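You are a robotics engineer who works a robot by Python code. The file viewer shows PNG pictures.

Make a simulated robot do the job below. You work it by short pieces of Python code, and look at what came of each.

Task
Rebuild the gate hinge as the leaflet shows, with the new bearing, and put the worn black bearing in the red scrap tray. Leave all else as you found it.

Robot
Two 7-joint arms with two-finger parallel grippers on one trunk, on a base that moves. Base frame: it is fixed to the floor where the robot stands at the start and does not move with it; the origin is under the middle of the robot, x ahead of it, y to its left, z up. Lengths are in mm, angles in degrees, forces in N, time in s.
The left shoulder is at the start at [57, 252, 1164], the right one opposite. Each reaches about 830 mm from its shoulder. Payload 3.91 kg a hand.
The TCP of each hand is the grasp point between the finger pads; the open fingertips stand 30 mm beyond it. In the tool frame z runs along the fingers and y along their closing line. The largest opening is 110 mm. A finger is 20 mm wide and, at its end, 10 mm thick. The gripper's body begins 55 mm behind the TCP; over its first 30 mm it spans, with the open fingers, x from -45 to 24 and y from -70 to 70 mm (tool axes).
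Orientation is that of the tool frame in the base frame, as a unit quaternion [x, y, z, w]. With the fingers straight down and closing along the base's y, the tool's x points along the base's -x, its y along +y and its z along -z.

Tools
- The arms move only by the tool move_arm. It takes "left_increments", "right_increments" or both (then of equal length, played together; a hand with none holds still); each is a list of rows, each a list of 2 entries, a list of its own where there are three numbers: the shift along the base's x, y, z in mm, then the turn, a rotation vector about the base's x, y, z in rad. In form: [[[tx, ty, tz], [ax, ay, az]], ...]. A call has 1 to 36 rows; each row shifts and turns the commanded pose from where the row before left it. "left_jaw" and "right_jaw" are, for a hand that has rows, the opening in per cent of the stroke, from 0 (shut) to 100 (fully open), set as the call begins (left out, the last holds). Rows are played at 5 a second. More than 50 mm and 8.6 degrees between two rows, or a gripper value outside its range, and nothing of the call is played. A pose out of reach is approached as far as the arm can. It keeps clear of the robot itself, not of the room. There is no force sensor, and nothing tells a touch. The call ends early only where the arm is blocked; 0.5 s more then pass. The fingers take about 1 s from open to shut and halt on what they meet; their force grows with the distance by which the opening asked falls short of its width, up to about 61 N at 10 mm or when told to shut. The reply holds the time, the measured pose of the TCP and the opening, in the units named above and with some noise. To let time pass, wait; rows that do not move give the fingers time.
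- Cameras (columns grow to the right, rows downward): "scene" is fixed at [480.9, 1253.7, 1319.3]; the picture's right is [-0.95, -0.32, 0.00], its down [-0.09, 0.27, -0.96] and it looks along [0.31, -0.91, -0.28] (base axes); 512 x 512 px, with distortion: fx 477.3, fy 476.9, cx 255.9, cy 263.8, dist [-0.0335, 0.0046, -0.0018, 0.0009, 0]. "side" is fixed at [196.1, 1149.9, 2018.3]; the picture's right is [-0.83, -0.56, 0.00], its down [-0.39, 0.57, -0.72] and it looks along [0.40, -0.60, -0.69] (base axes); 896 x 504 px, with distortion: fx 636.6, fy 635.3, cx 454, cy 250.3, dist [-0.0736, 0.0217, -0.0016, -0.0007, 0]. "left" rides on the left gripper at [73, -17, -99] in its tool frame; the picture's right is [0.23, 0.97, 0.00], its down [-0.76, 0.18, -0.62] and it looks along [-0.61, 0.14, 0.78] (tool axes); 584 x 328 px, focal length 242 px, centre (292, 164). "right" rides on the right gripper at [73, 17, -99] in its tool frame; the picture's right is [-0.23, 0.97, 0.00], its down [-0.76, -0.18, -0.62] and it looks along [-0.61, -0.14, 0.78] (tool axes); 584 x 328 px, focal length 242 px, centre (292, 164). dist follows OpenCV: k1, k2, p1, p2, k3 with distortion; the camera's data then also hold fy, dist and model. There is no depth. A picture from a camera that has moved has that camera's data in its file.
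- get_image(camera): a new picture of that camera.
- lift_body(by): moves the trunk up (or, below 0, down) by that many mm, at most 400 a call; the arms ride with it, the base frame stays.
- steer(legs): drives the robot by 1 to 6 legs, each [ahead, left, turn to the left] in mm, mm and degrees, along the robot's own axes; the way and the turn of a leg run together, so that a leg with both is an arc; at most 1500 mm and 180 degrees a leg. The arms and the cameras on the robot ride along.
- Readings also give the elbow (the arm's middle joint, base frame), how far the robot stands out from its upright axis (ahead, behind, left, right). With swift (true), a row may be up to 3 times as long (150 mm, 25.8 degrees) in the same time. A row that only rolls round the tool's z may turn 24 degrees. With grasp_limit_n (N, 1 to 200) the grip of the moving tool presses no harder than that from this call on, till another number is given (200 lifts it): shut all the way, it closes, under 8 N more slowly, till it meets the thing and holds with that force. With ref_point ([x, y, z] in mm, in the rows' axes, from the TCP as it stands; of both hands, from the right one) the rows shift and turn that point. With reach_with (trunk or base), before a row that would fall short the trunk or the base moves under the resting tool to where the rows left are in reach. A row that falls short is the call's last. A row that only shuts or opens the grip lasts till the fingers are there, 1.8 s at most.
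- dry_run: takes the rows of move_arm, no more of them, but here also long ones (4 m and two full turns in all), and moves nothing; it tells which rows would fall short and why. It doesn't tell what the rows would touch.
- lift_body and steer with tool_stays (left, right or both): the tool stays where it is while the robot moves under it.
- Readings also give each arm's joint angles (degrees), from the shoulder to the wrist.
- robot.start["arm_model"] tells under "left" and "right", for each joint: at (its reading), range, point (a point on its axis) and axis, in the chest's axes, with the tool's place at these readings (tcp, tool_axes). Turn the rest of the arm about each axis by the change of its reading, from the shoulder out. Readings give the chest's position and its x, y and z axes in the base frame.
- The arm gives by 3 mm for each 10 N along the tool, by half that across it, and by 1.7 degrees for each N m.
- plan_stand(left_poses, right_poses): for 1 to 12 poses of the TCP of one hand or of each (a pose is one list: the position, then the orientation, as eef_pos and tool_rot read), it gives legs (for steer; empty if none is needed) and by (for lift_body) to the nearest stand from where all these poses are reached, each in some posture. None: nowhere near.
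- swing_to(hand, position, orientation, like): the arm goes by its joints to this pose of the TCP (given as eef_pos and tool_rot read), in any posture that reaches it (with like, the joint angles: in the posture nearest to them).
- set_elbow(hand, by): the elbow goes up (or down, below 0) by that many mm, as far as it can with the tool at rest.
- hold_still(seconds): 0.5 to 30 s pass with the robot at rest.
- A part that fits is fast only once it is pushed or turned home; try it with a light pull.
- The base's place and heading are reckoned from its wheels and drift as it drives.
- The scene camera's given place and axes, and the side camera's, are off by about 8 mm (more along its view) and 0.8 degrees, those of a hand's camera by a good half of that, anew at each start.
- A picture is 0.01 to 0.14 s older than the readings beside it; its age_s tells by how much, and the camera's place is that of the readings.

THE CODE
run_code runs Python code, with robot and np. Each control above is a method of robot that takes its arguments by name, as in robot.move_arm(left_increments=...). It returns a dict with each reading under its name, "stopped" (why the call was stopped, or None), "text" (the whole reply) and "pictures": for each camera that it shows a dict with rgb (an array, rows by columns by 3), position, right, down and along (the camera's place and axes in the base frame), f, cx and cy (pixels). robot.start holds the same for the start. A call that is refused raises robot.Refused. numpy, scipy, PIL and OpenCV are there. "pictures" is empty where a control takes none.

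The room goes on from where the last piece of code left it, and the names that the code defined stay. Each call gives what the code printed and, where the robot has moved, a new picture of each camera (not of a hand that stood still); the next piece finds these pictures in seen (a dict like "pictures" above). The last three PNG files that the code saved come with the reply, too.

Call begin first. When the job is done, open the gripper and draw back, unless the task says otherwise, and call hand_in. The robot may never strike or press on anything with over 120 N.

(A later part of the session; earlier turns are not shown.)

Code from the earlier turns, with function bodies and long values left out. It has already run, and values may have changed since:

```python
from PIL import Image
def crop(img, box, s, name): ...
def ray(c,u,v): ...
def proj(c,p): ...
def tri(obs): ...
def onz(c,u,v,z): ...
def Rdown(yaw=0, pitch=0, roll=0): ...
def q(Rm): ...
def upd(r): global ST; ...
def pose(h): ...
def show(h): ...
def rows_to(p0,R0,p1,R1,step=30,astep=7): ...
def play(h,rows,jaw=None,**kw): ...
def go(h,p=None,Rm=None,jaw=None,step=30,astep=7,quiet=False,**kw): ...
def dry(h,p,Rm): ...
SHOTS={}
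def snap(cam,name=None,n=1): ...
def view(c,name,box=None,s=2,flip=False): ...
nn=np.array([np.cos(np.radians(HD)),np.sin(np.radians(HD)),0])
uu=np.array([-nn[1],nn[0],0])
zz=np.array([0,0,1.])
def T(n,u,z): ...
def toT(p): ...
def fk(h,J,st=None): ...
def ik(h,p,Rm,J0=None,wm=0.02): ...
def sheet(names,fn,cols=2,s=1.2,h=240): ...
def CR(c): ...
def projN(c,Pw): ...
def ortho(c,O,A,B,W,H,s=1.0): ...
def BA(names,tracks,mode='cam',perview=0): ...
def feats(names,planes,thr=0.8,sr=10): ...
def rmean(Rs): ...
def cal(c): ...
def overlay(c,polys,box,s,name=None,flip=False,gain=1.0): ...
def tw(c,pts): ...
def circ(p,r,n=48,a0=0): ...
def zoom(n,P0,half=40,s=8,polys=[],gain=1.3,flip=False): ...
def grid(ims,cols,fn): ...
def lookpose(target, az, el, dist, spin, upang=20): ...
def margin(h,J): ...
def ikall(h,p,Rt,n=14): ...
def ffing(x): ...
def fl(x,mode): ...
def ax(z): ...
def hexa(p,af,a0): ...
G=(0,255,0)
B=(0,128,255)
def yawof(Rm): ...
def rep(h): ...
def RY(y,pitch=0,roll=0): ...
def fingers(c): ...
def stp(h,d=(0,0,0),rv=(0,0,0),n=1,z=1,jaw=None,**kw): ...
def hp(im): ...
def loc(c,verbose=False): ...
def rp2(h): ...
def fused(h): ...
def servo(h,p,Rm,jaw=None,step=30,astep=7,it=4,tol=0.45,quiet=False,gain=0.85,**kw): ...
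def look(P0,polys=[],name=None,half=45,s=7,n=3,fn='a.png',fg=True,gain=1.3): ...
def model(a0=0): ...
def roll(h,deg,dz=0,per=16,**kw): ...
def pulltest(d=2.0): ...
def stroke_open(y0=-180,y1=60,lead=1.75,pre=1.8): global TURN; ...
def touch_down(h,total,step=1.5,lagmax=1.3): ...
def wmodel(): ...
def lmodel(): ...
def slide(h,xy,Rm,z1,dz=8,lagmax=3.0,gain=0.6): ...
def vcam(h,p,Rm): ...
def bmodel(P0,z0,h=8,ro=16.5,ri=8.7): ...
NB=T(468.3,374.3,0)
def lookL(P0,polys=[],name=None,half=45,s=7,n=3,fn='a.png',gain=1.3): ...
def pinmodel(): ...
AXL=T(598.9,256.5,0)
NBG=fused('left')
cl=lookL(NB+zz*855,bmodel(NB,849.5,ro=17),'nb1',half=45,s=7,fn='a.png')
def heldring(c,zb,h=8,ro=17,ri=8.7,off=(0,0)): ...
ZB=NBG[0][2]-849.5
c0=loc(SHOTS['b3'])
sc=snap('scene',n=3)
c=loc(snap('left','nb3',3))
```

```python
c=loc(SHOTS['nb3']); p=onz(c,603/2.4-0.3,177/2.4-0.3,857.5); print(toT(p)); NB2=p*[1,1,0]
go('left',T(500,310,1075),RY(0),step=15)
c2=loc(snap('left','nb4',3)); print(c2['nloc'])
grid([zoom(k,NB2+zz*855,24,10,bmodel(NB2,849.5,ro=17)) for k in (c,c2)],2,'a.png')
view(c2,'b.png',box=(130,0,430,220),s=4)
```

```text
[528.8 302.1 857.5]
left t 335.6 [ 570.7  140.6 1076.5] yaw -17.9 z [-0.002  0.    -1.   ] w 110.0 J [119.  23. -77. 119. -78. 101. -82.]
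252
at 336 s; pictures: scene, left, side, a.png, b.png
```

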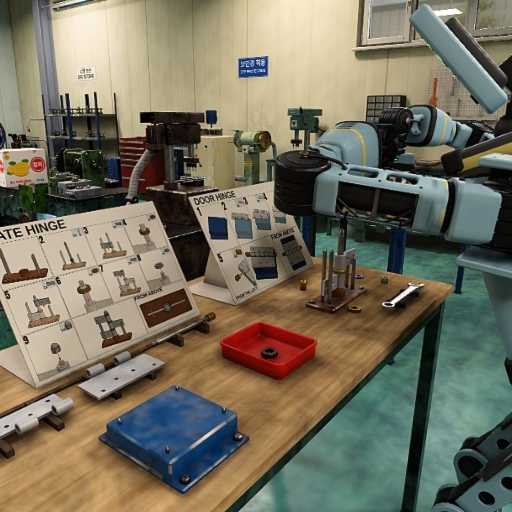

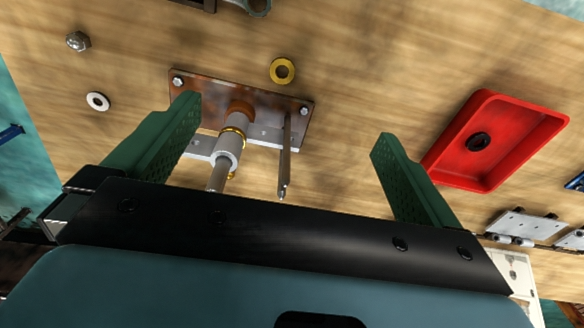

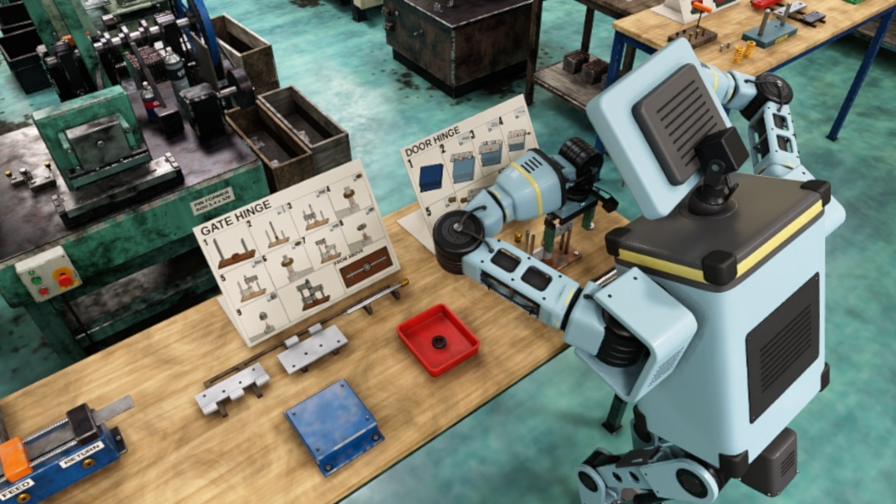

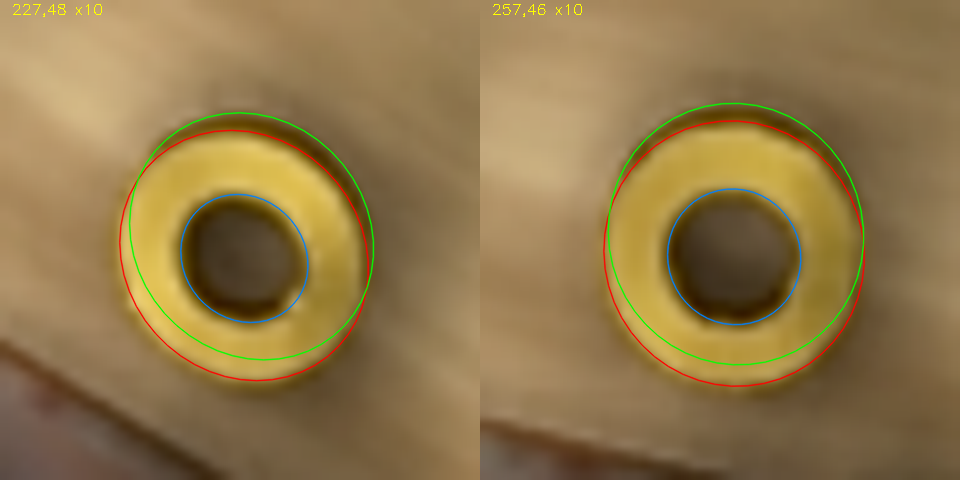

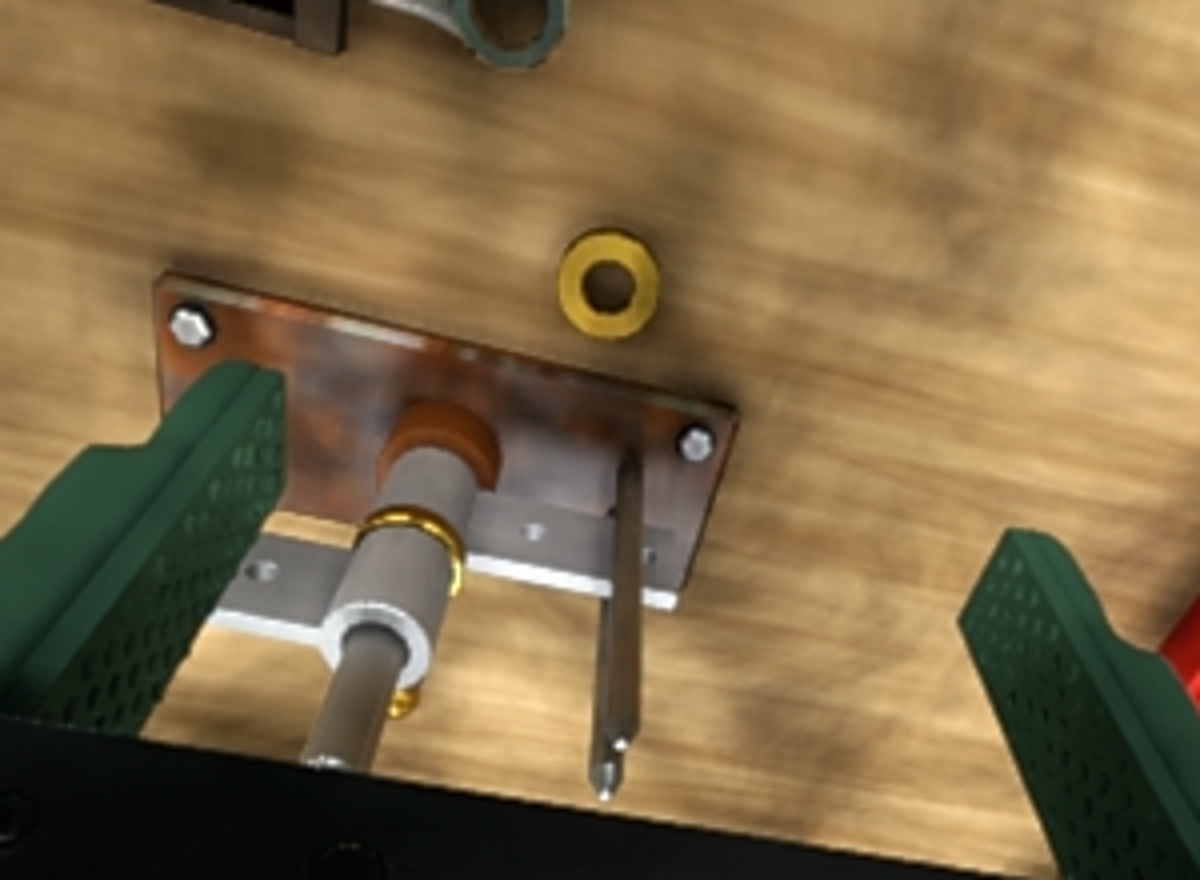

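```python
NB2=T(529.2,302.2,0)
for n_,c in [('nb3',c),('nb4',c2)]: pass
pt,e=tri([(loc(SHOTS['nb3']),539/2.4,421/2.4),(c2,130+621/4-.4,745/4-.4)]); print('post',toT(pt),e)
cl=cal(SHOTS['l6']); k=cal(SHOTS['f100'])
def bodybox(k): 
    return [tw(k,[[-45,sy,-55],[24,sy,-55],[24,sy,-85],[-45,sy,-85],[-45,sy,-55]]) for sy in(-70,70)]+[(tw(k,[[-45,0,-55],[-45,0,-200]]),G)]+fingers(k)
a=overlay(cl,bodybox(k),(170,100,330,215),6,flip=True); Image.fromarray(a).save('a.png')
crop(seen['side']['rgb'],(490,130,650,290),6,'b.png')
```

```text
post [634.5 330.6 955. ] [array([-0.4,  1.9]), array([-0.1, -2. ])]
at 336 s; pictures: a.png, b.png
```

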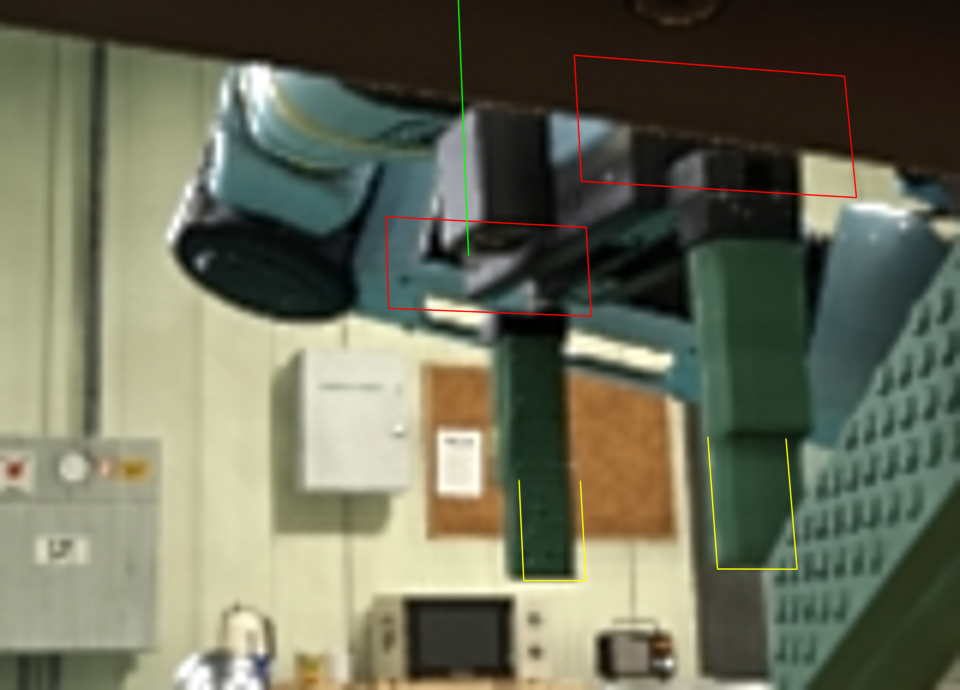

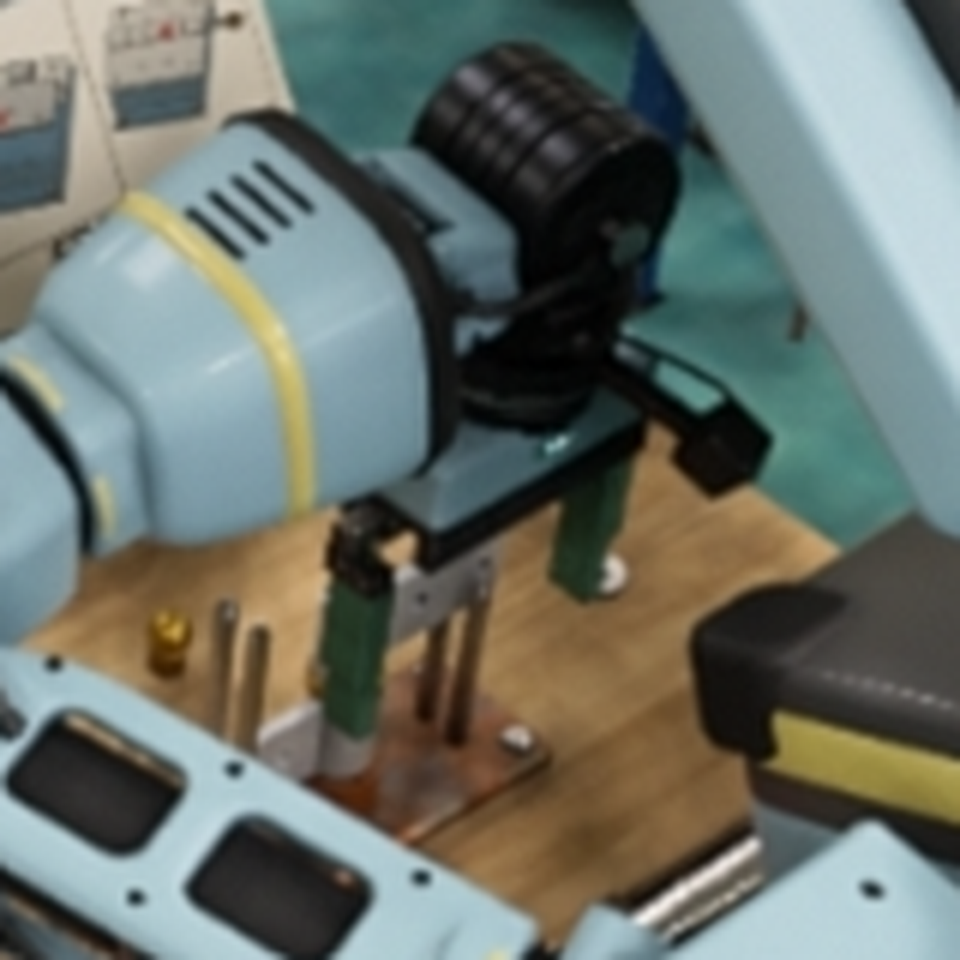

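```python
RB=RY(0,10); PB=T(525,302.2,881.8)
print(ik('left',PB,RB)); 
go('left',T(485,305,1040),RB,jaw=39,step=20)
go('left',T(505,302,920),RB,step=15)
servo('left',T(520,302.2,900),RB,step=8,it=2,tol=0.8)
cl=lookL(NB2+zz*855,bmodel(NB2,849.5,ro=17),'nb5',half=45,s=7,fn='a.png'); print(cl['nloc'])
sc=snap('scene',n=2); crop(sc['rgb'],(290,200,440,345),6,'b.png')
```

```text
(array([ 102.,   23.,  -97.,  120., -115.,   87.,  -81.]), 0.0, array([ 508.8,  608.7, 1101.3]))
left t 336.4 [ 556.   143.4 1040.8] yaw -17.6 z [ 0.165 -0.054 -0.985] w 89.7 J [119.  22. -82. 129. -90.  97. -73.]
left t 339.1 [571.7 132.6 917.5] yaw -17.9 z [ 0.168 -0.057 -0.984] w 43.3 J [ 107.   22.  -95.  125. -110.   90.  -76.]
left t 340.8 T [520.81 302.11 899.81] yaw -0.05 tilt [9.44 0.08] w 43.3 J [ 106   22  -96  121 -111   88  -80]
41
at 341 s; pictures: scene, left, side, a.png, b.png
```

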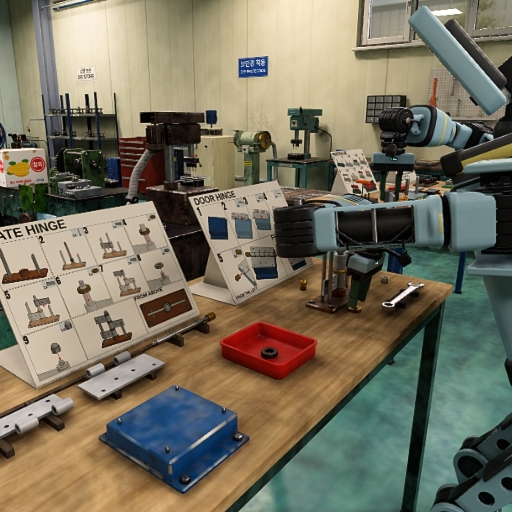

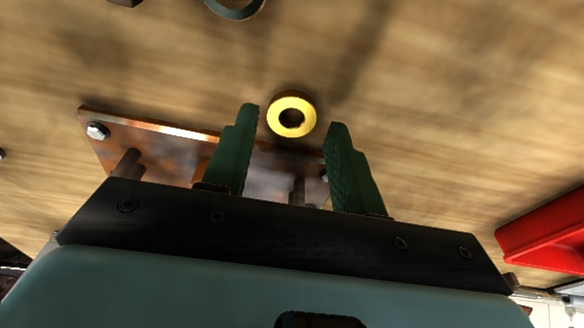

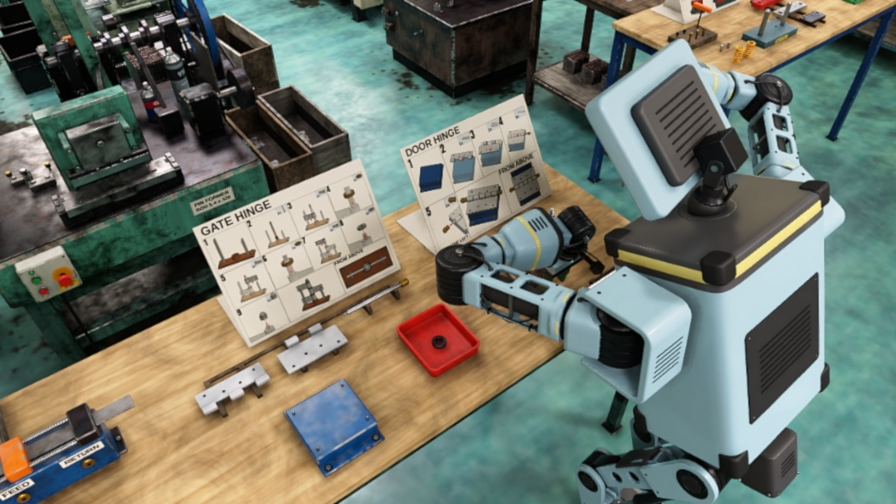

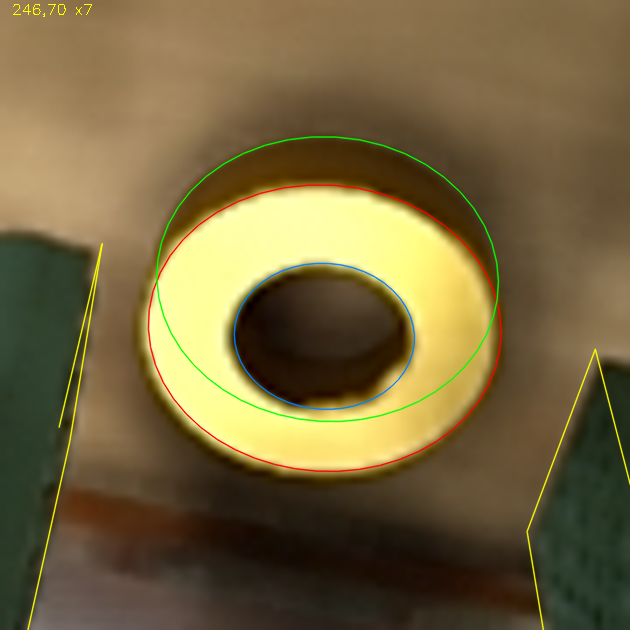

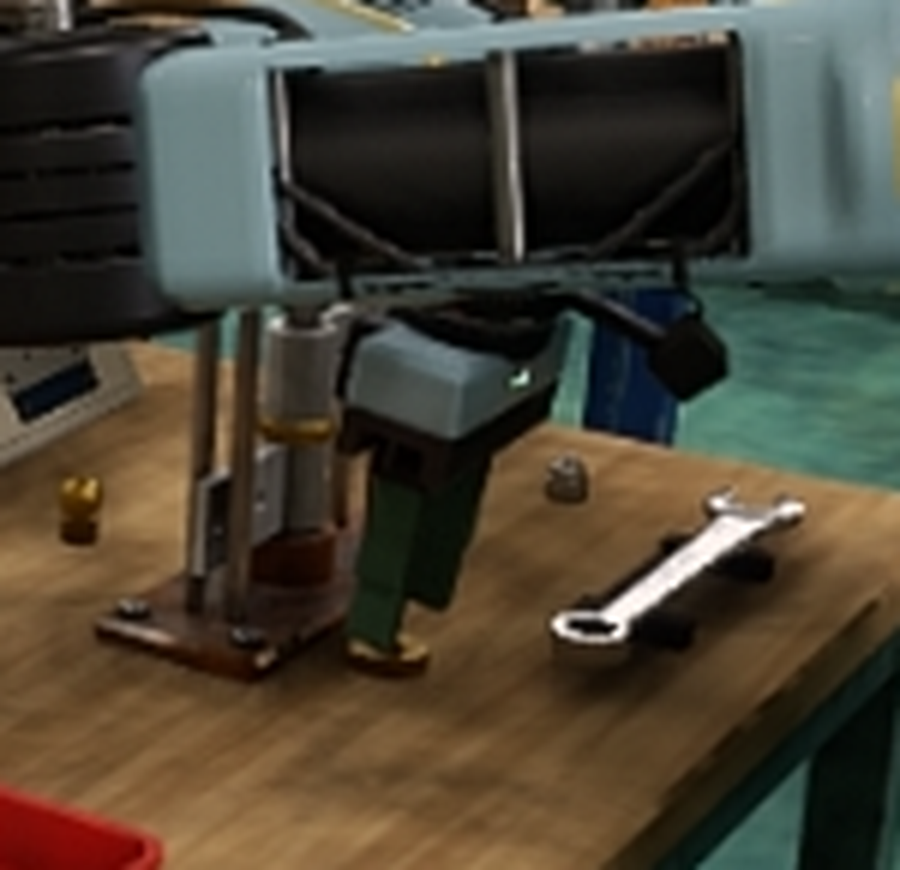

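```python
servo('left',T(525,301.7,885.5),RB,step=6,it=3,tol=0.6)
z,lag=touch_down('left',8,step=1.2,lagmax=1.5); rep('left')
cl=lookL(NB2+zz*855,bmodel(NB2,849.5,ro=17),'nb6',half=45,s=7,fn='a.png'); print(cl['nloc'])
```

```text
left t 342.8 T [525.88 302.1  885.3 ] yaw 0.01 tilt [10.16  0.1 ] w 43.3 J [ 104   22  -98  120 -114   86  -80]
  z 884.60 lag 0.52
  z 882.89 lag 0.01
  z 881.68 lag -0.00
  z 880.71 lag 0.23
  z 880.50 lag 1.22
  z 880.48 lag 2.40
left t 345.9 T [525.93 302.74 880.46] yaw 0.01 tilt [10.21  0.09] w 43.3 J [ 104   22  -98  120 -114   86  -80]
22
at 346 s; pictures: scene, left, side, a.png
```

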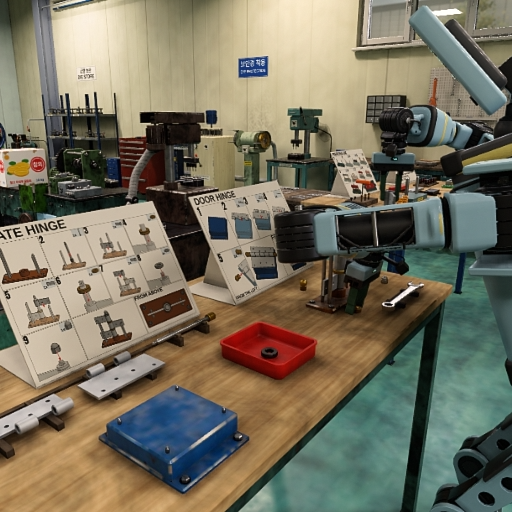

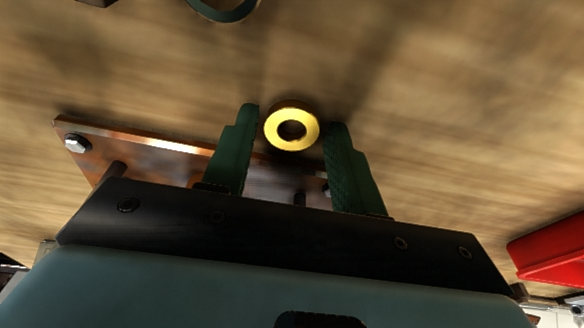

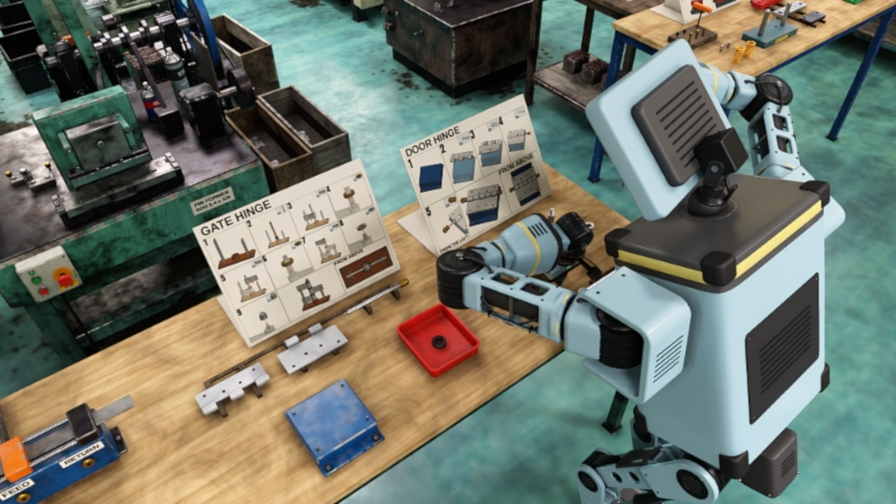

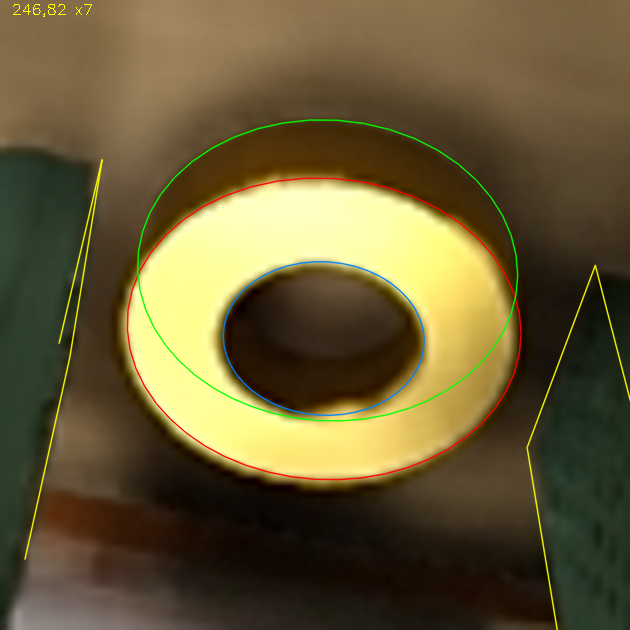

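```python
stp('left',zz*2.9-uu*0.7-nn*0.5); rep('left')
stp('left',jaw=28,z=6,grasp_limit_n=5); rep('left')
cl=lookL(NB2+zz*855,bmodel(NB2,849.5,ro=17),'nb7',half=45,s=7,fn='a.png')
```

```text
left t 346.4 T [525.54 302.26 880.45] yaw 0.01 tilt [10.15  0.11] w 43.3 J [ 104   22  -98  120 -114   86  -80]
left t 348.6 T [526.06 301.66 881.12] yaw 0.39 tilt [9.54 0.26] w 32.6 J [ 104   22  -98  119 -113   86  -80]
at 349 s; pictures: scene, left, side, a.png
```

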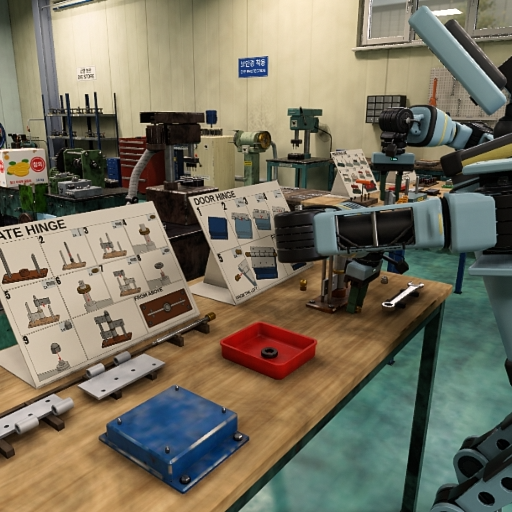

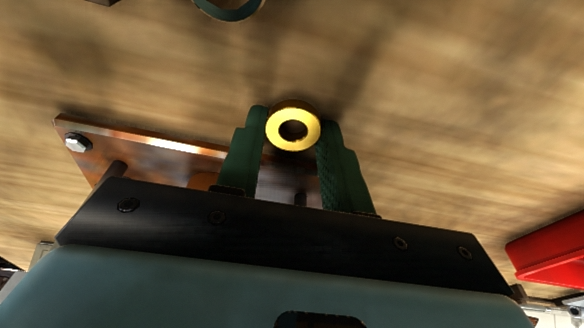

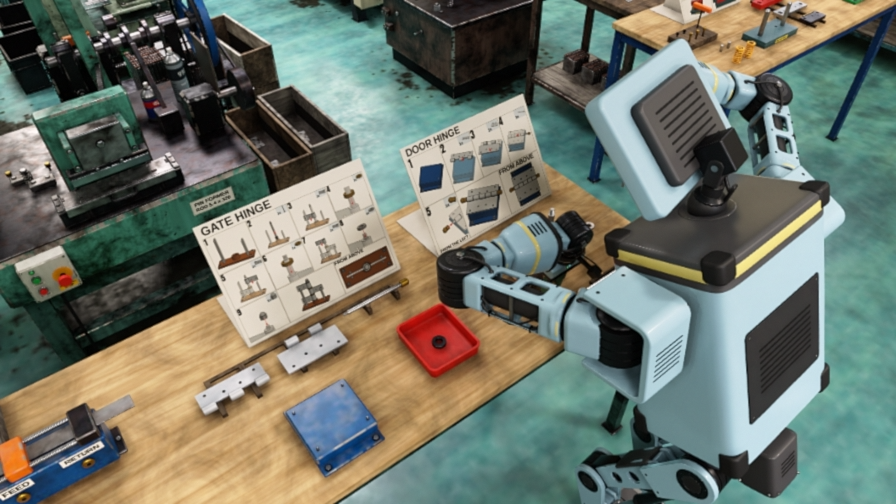

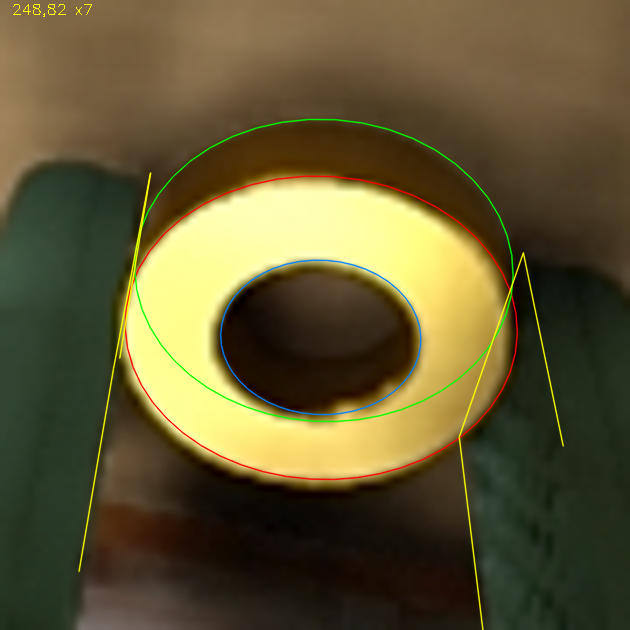

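```python
stp('left',z=3,grasp_limit_n=12); rep('left')
c0=loc(snap('left','nb8',3)); NBC=T(529.3,301.7,849.5)
# ring pose in the tool frame
RO=c0['fR'].T@(NBC-c0['fp']); RR=c0['fR'].T; print(RO)
def held(c,ro=17,ri=8.7,h=8):
    f=lambda r,z:(circ([0,0,z],r)@RR.T+RO)@c['fR'].T+c['fp']
    return [f(ro,h),(f(ri,h),B),(f(ro,0),G),(f(ri,0),G)]
stp('left',zz*6,n=4); rep('left'); c1=loc(snap('left','nb9',3))
grid([zoom(k,tw(k,RO),42,7,held(k),gain=1.0) for k in (c0,c1)],2,'a.png')
```

```text
left t 349.5 T [526.02 301.68 881.22] yaw 0.39 tilt [9.55 0.23] w 32.6 J [ 104   22  -98  119 -113   86  -80]
[ 2.04586478 -0.04853594 31.83388087]
left t 350.6 T [525.62 302.18 886.87] yaw 0.35 tilt [9.47 0.25] w 32.6 J [ 104   22  -97  120 -113   87  -80]
at 351 s; pictures: scene, left, side, a.png
```

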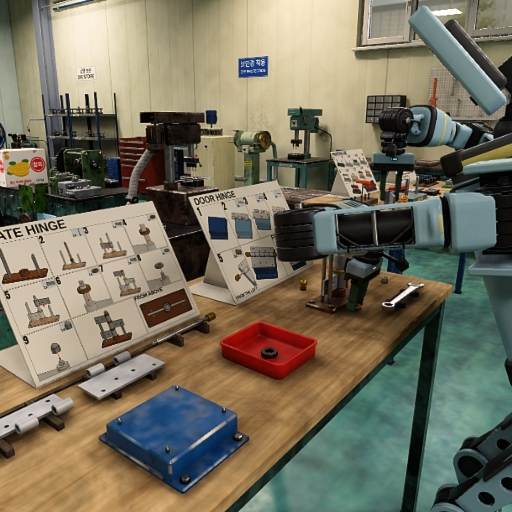

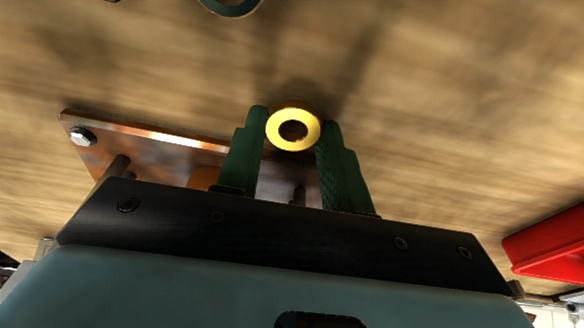

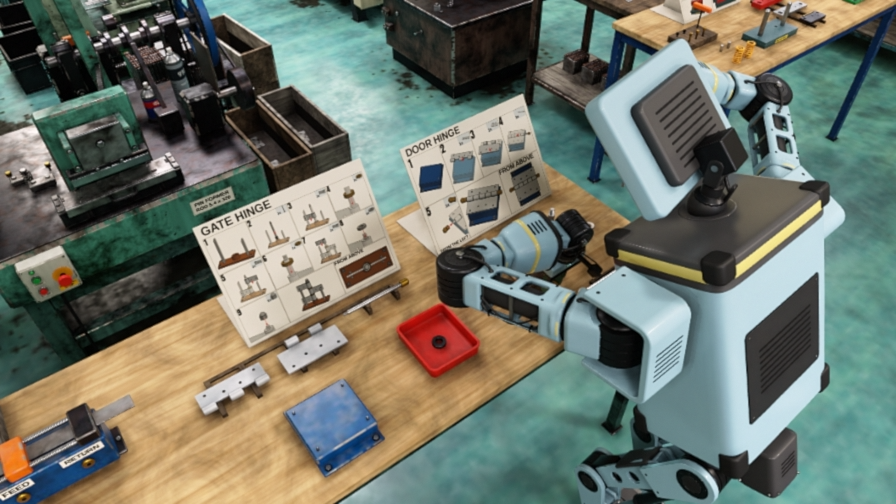

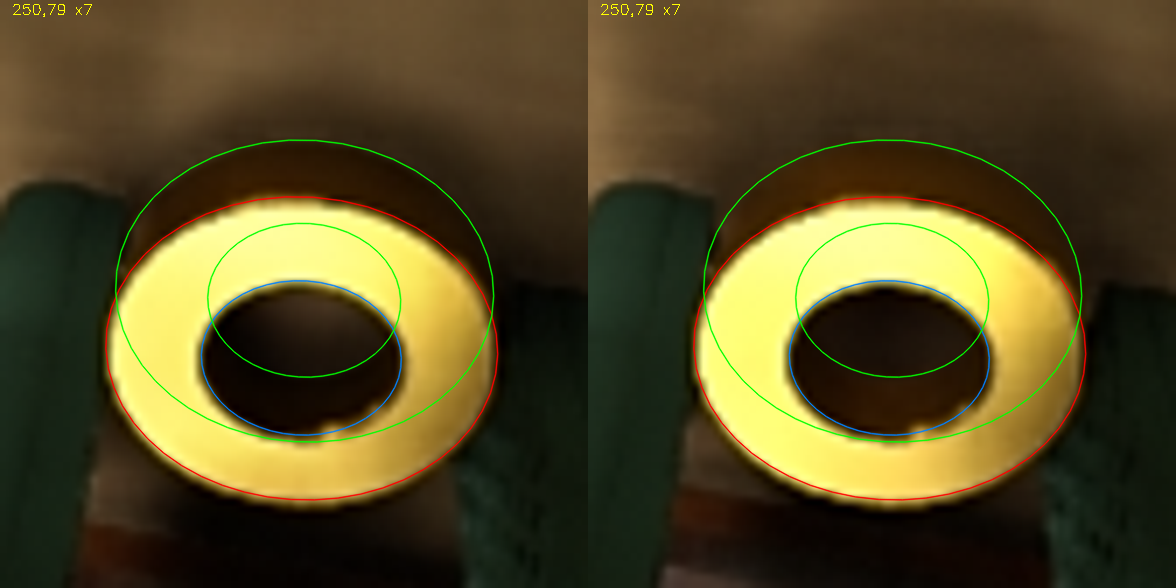

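```python
RBG=c0['fR'].copy(); RO=RO+RBG.T@nn*0.5
def ringpose(z): return AXL+zz*z-RBG@RO   # TCP for the ring's bottom centre on the axis at height z
stp('left',zz*20-nn*25,n=4)
go('left',T(500,302,1105),RBG,step=15)
go('left',ringpose(1072),RBG,step=12)
servo('left',ringpose(1050),RBG,step=6)
c=loc(snap('left','nb10',3)); Image.fromarray(zoom(c,ax(1040),50,8,held(c)+[(circ(ax(1040.5),5),(255,0,255)),(circ(ax(1023.5),8),(255,0,255))],gain=1.0)).save('a.png'); print(toT(tw(c,RO)))
```

```text
left t 355.3 [ 570.   136.  1107.5] yaw -17.3 z [ 0.162 -0.051 -0.986] w 32.6 J [129.  22. -79. 122. -79.  98. -79.]
left t 357.5 [ 645.8   60.5 1102.3] yaw -17.4 z [ 0.163 -0.053 -0.985] w 32.6 J [126.  13. -82.  99. -86.  98. -94.]
left t 360.7 T [ 595.16  256.44 1081.77] yaw 0.33 tilt [9.4  0.05] w 32.6 J [125  14 -84 100 -88  96 -93]
[ 598.8  256.4 1050. ]
at 361 s; pictures: scene, left, side, a.png
```

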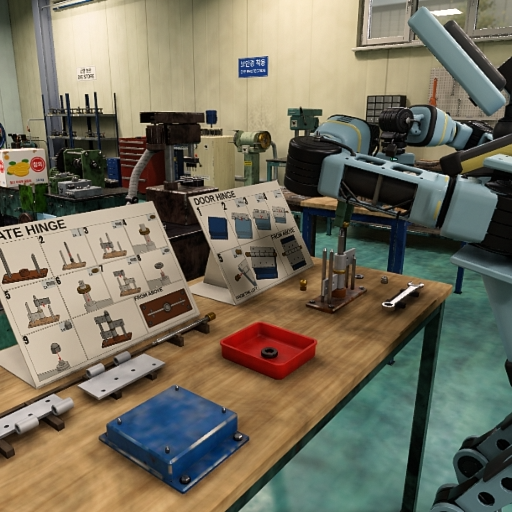

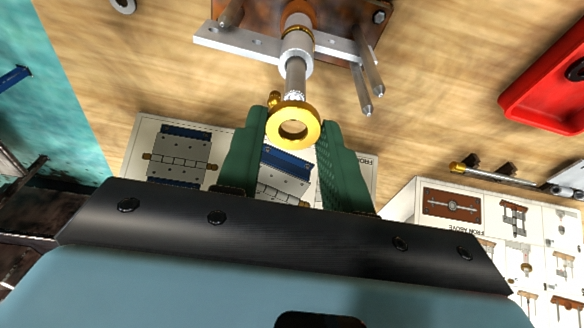

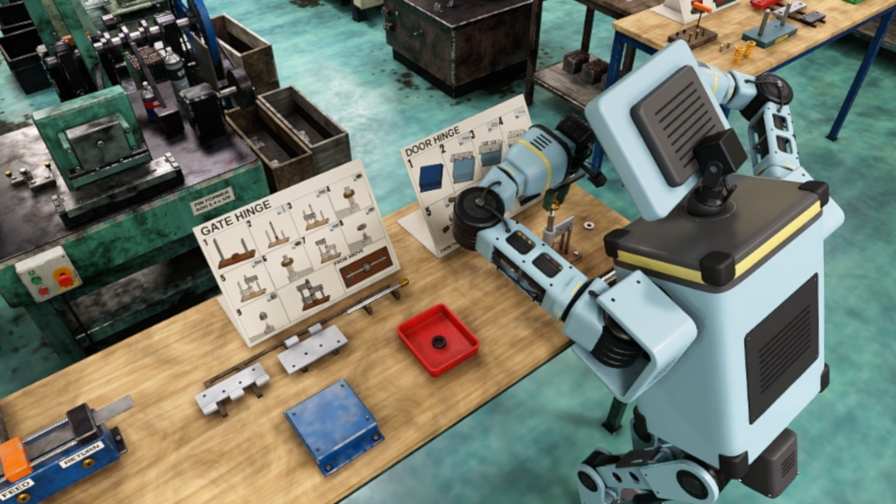

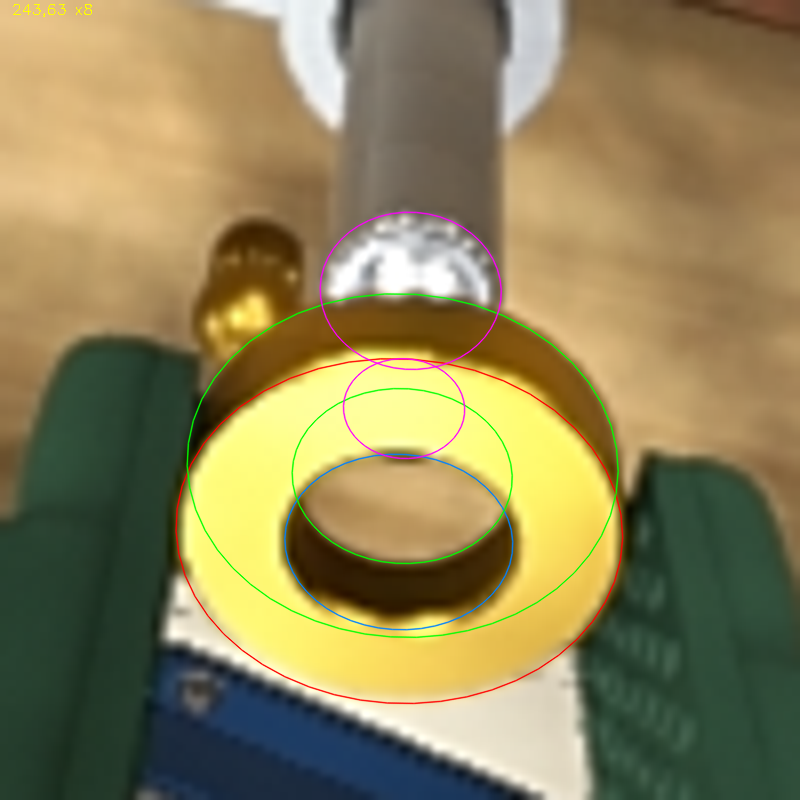

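```python
RXY=ringpose(0)*[1,1,0]; dzr=ringpose(0)[2]
ok=slide('left',RXY,RBG,1027+dzr,dz=5,lagmax=1.8)
servo('left',ringpose(1026),RBG,tol=0.5,it=3)
c=loc(snap('left','nb11',3)); Image.fromarray(zoom(c,ax(1030),50,8,held(c)+[(circ(ax(1040.5),5),(255,0,255)),(circ(ax(1023.5),8),(255,0,255))],gain=1.0)).save('a.png'); print(toT(tw(c,RO)))
```

```text
[ 593.9  256.4 1076.2] yaw 0.3 lag 0.5
   [ 595.5  256.7 1071. ] yaw 0.3 lag 0.2
   [ 595.   257.2 1066.8] yaw 0.3 lag 0.8
   [ 595.8  256.2 1061.7] yaw 0.4 lag 0.1
   [ 595.4  257.1 1058.2] yaw 0.3 lag 0.5
left t 366.3 T [ 595.2   256.79 1057.98] yaw 0.33 tilt [9.35 0.02] w 32.6 J [122  14 -85 101 -90  95 -92]
[ 598.8  256.7 1026.3]
at 366 s; pictures: scene, left, side, a.png
```

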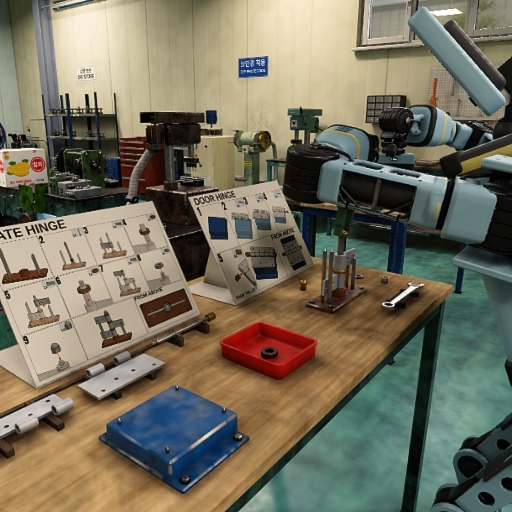

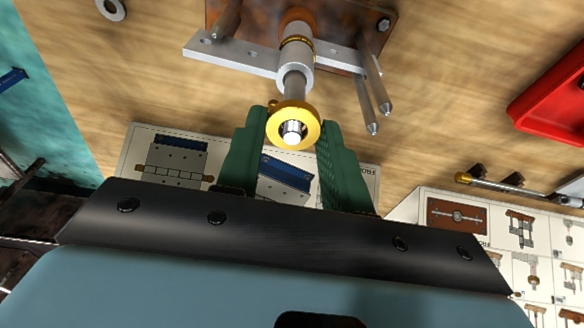

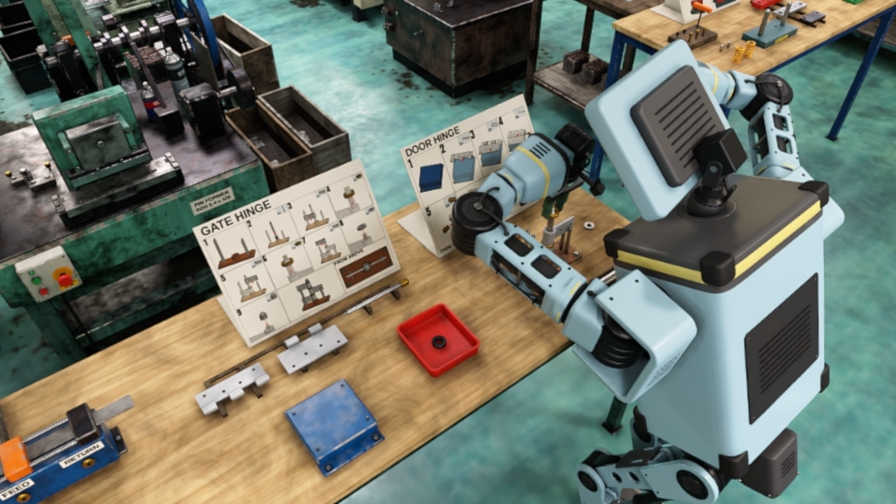

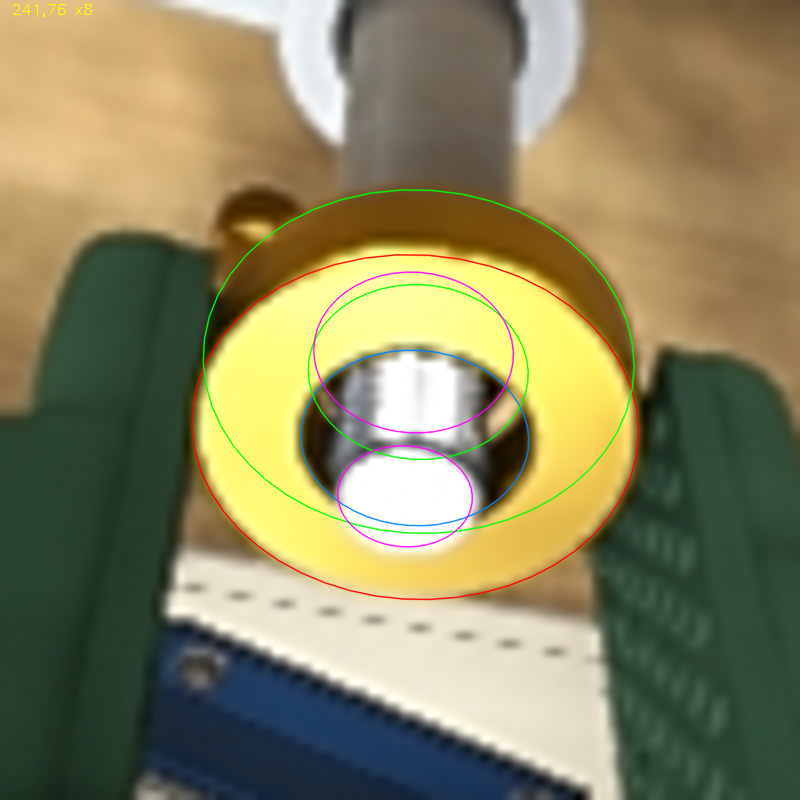

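```python
RXY=RXY+nn*0.6
ok=slide('left',RXY,RBG,1012+dzr,dz=2.5,lagmax=1.8); print(ok)
c=loc(snap('left','nb12',3)); Image.fromarray(zoom(c,ax(1020),50,8,held(c)+[(circ(ax(1040.5),5),(255,0,255))],gain=1.0)).save('a.png'); print(toT(tw(c,RO)))
```

```text
[ 595.5  256.6 1055. ] yaw 0.3 lag 0.5
   [ 595.6  256.5 1052.4] yaw 0.3 lag 0.1
   [ 595.2  255.6 1050.1] yaw 0.9 lag 0.2
   [ 595.7  255.8 1047.8] yaw 0.3 lag 0.2
   [ 595.4  256.7 1045.6] yaw 0.3 lag 0.3
   [ 595.5  256.4 1043.8] yaw 0.4 lag 0.0
True
[ 599.4  256.6 1012. ]
at 370 s; pictures: scene, left, side, a.png
```

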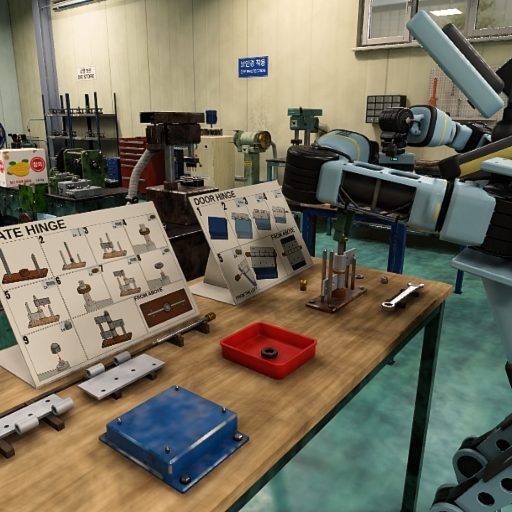

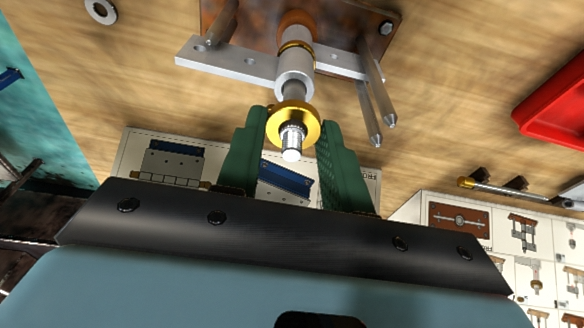

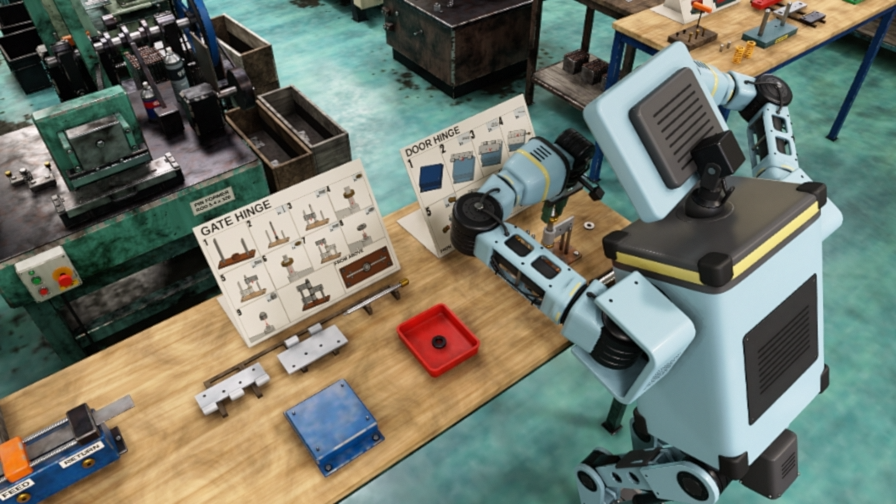

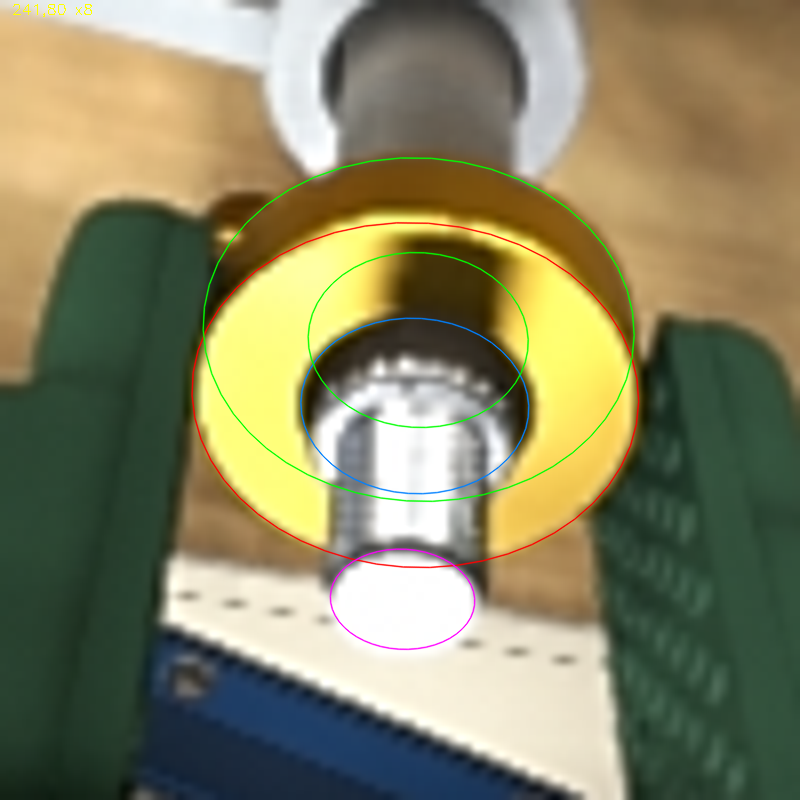

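```python
ok=slide('left',RXY,RBG,978+dzr,dz=6,lagmax=2.2); print(ok)
z,lag=touch_down('left',8,step=1.2,lagmax=1.2); print('ring bottom',z-dzr)
c=loc(snap('left','nb13',3)); Image.fromarray(zoom(c,ax(990),55,7,held(c),gain=1.0)).save('a.png')
```

```text
[ 596.4  256.7 1038.2] yaw 0.3 lag 0.5
   [ 596.   256.3 1031.5] yaw 0.4 lag 0.7
   [ 595.9  257.  1025.7] yaw 0.4 lag 0.2
   [ 595.1  256.2 1019.5] yaw 0.4 lag 0.2
   [ 595.9  256.2 1013.2] yaw 0.4 lag 0.4
   [ 596.   256.2 1010.6] yaw 0.4 lag 0.8
   [ 595.8  257.  1009.3] yaw 0.4 lag 0.4
True
  z 1008.14 lag 0.03
  z 1007.06 lag 0.15
  z 1006.63 lag 0.92
  z 1006.46 lag 1.94
ring bottom 974.7275177700162
at 377 s; pictures: scene, left, side, a.png
```

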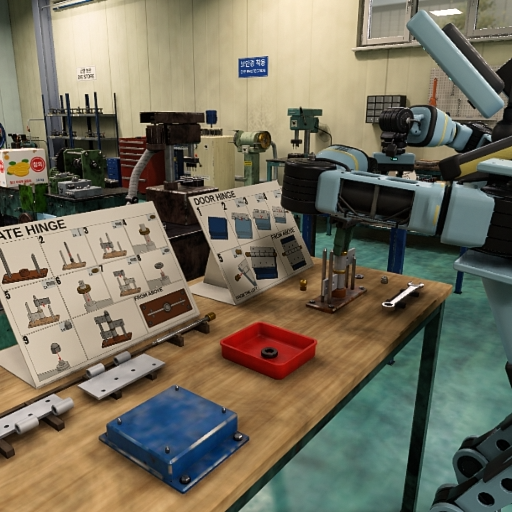

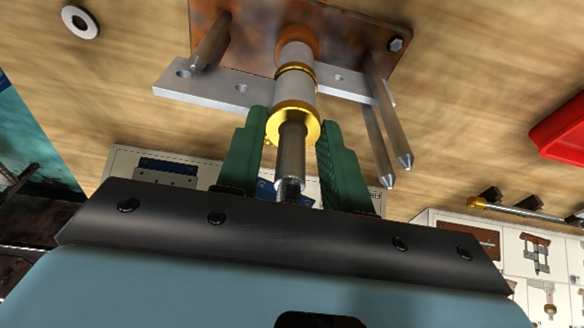

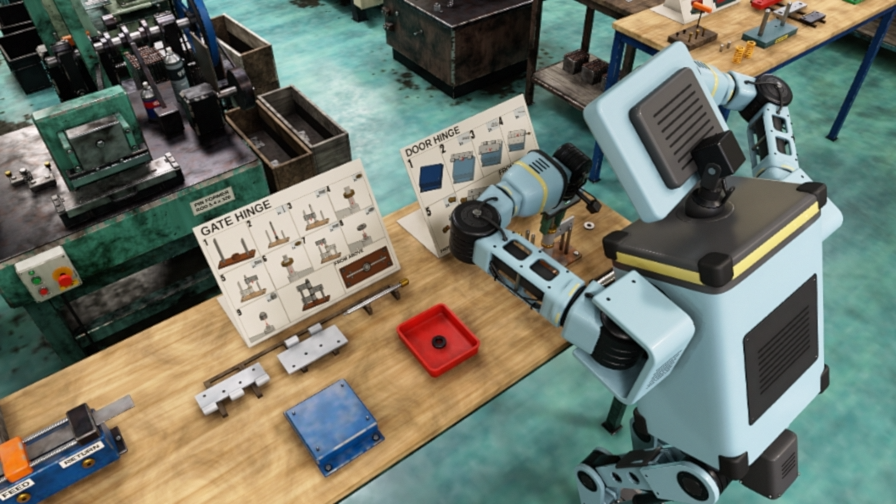

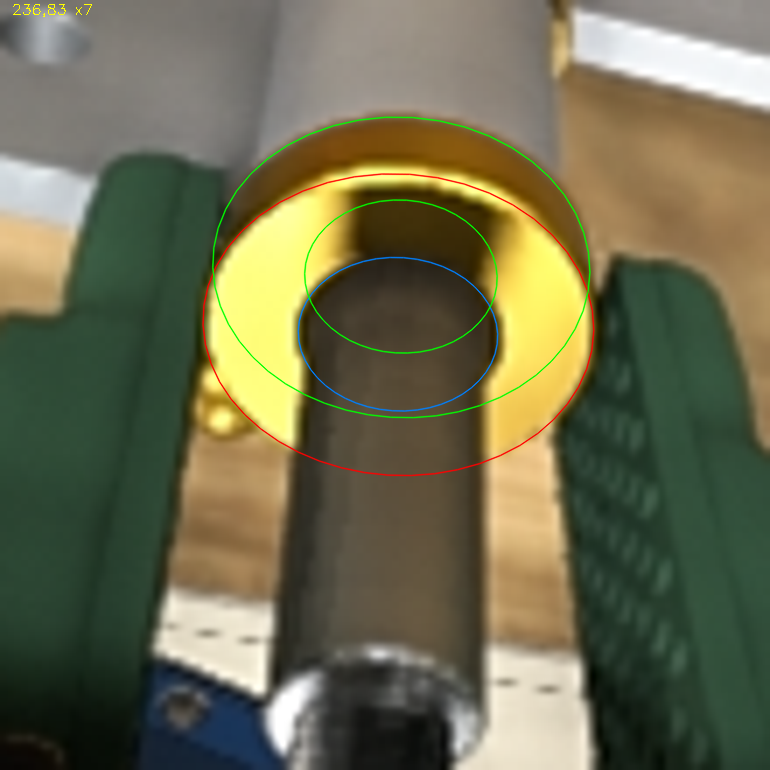

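```python
stp('left',zz*1.6); stp('left',jaw=42,z=3)
stp('left',zz*100,n=8)
c=loc(snap('left','nb14',3)); Image.fromarray(zoom(c,ax(990),50,7,pinmodel(),gain=1.0)).save('a.png')
go('left',T(590,460,1140),RY(60),jaw=100,step=25)
go('left',T(600,460,1140),RY(150),astep=8)
go('left',T(610,470,1150),RY(-120,10),astep=8)
pL,RL=lookpose(T(599,256,1015),-14,8,285,0); print(toT(pL))
go('left',pL+uu*20+zz*40,RL,step=20); go('left',pL,RL,step=20)
upd(robot.hold_still(seconds=0.5)); c=cal(snap('left','l7',3)); Image.fromarray(zoom(c,ax(1005),55,7,pinmodel(),flip=True)).save('b.png')
```

```text
left t 383.5 [ 703.1  255.8 1140.6] yaw 42.1 z [ 0.003 -0.003 -1.   ] w 109.3 J [128.  44. -83. 107. -74. 103. -54.]
left t 386.4 [ 711.7  257.3 1139.4] yaw 132.6 z [-0.003 -0.001 -1.   ] w 109.3 J [136.  44. -92. 105. -70.  98.  33.]
left t 389.2 [ 723.4  258.3 1150.3] yaw -138.0 z [-0.129 -0.114 -0.985] w 109.3 J [140.  45. -99.  99. -60.  94. 114.]
[ 637.7  411.4 1077.5]
left t 391.4 [ 741.7  216.8 1117.9] yaw -127.5 z [-0.469 -0.763 -0.446] w 109.3 J [114.  54. -85.  91. -30.  72.  93.]
left t 392.5 [ 732.6  196.2 1076.5] yaw -128.0 z [-0.476 -0.758 -0.447] w 109.3 J [113.  52. -88.  93. -30.  67.  90.]
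at 393 s; pictures: scene, left, side, a.png, b.png
```

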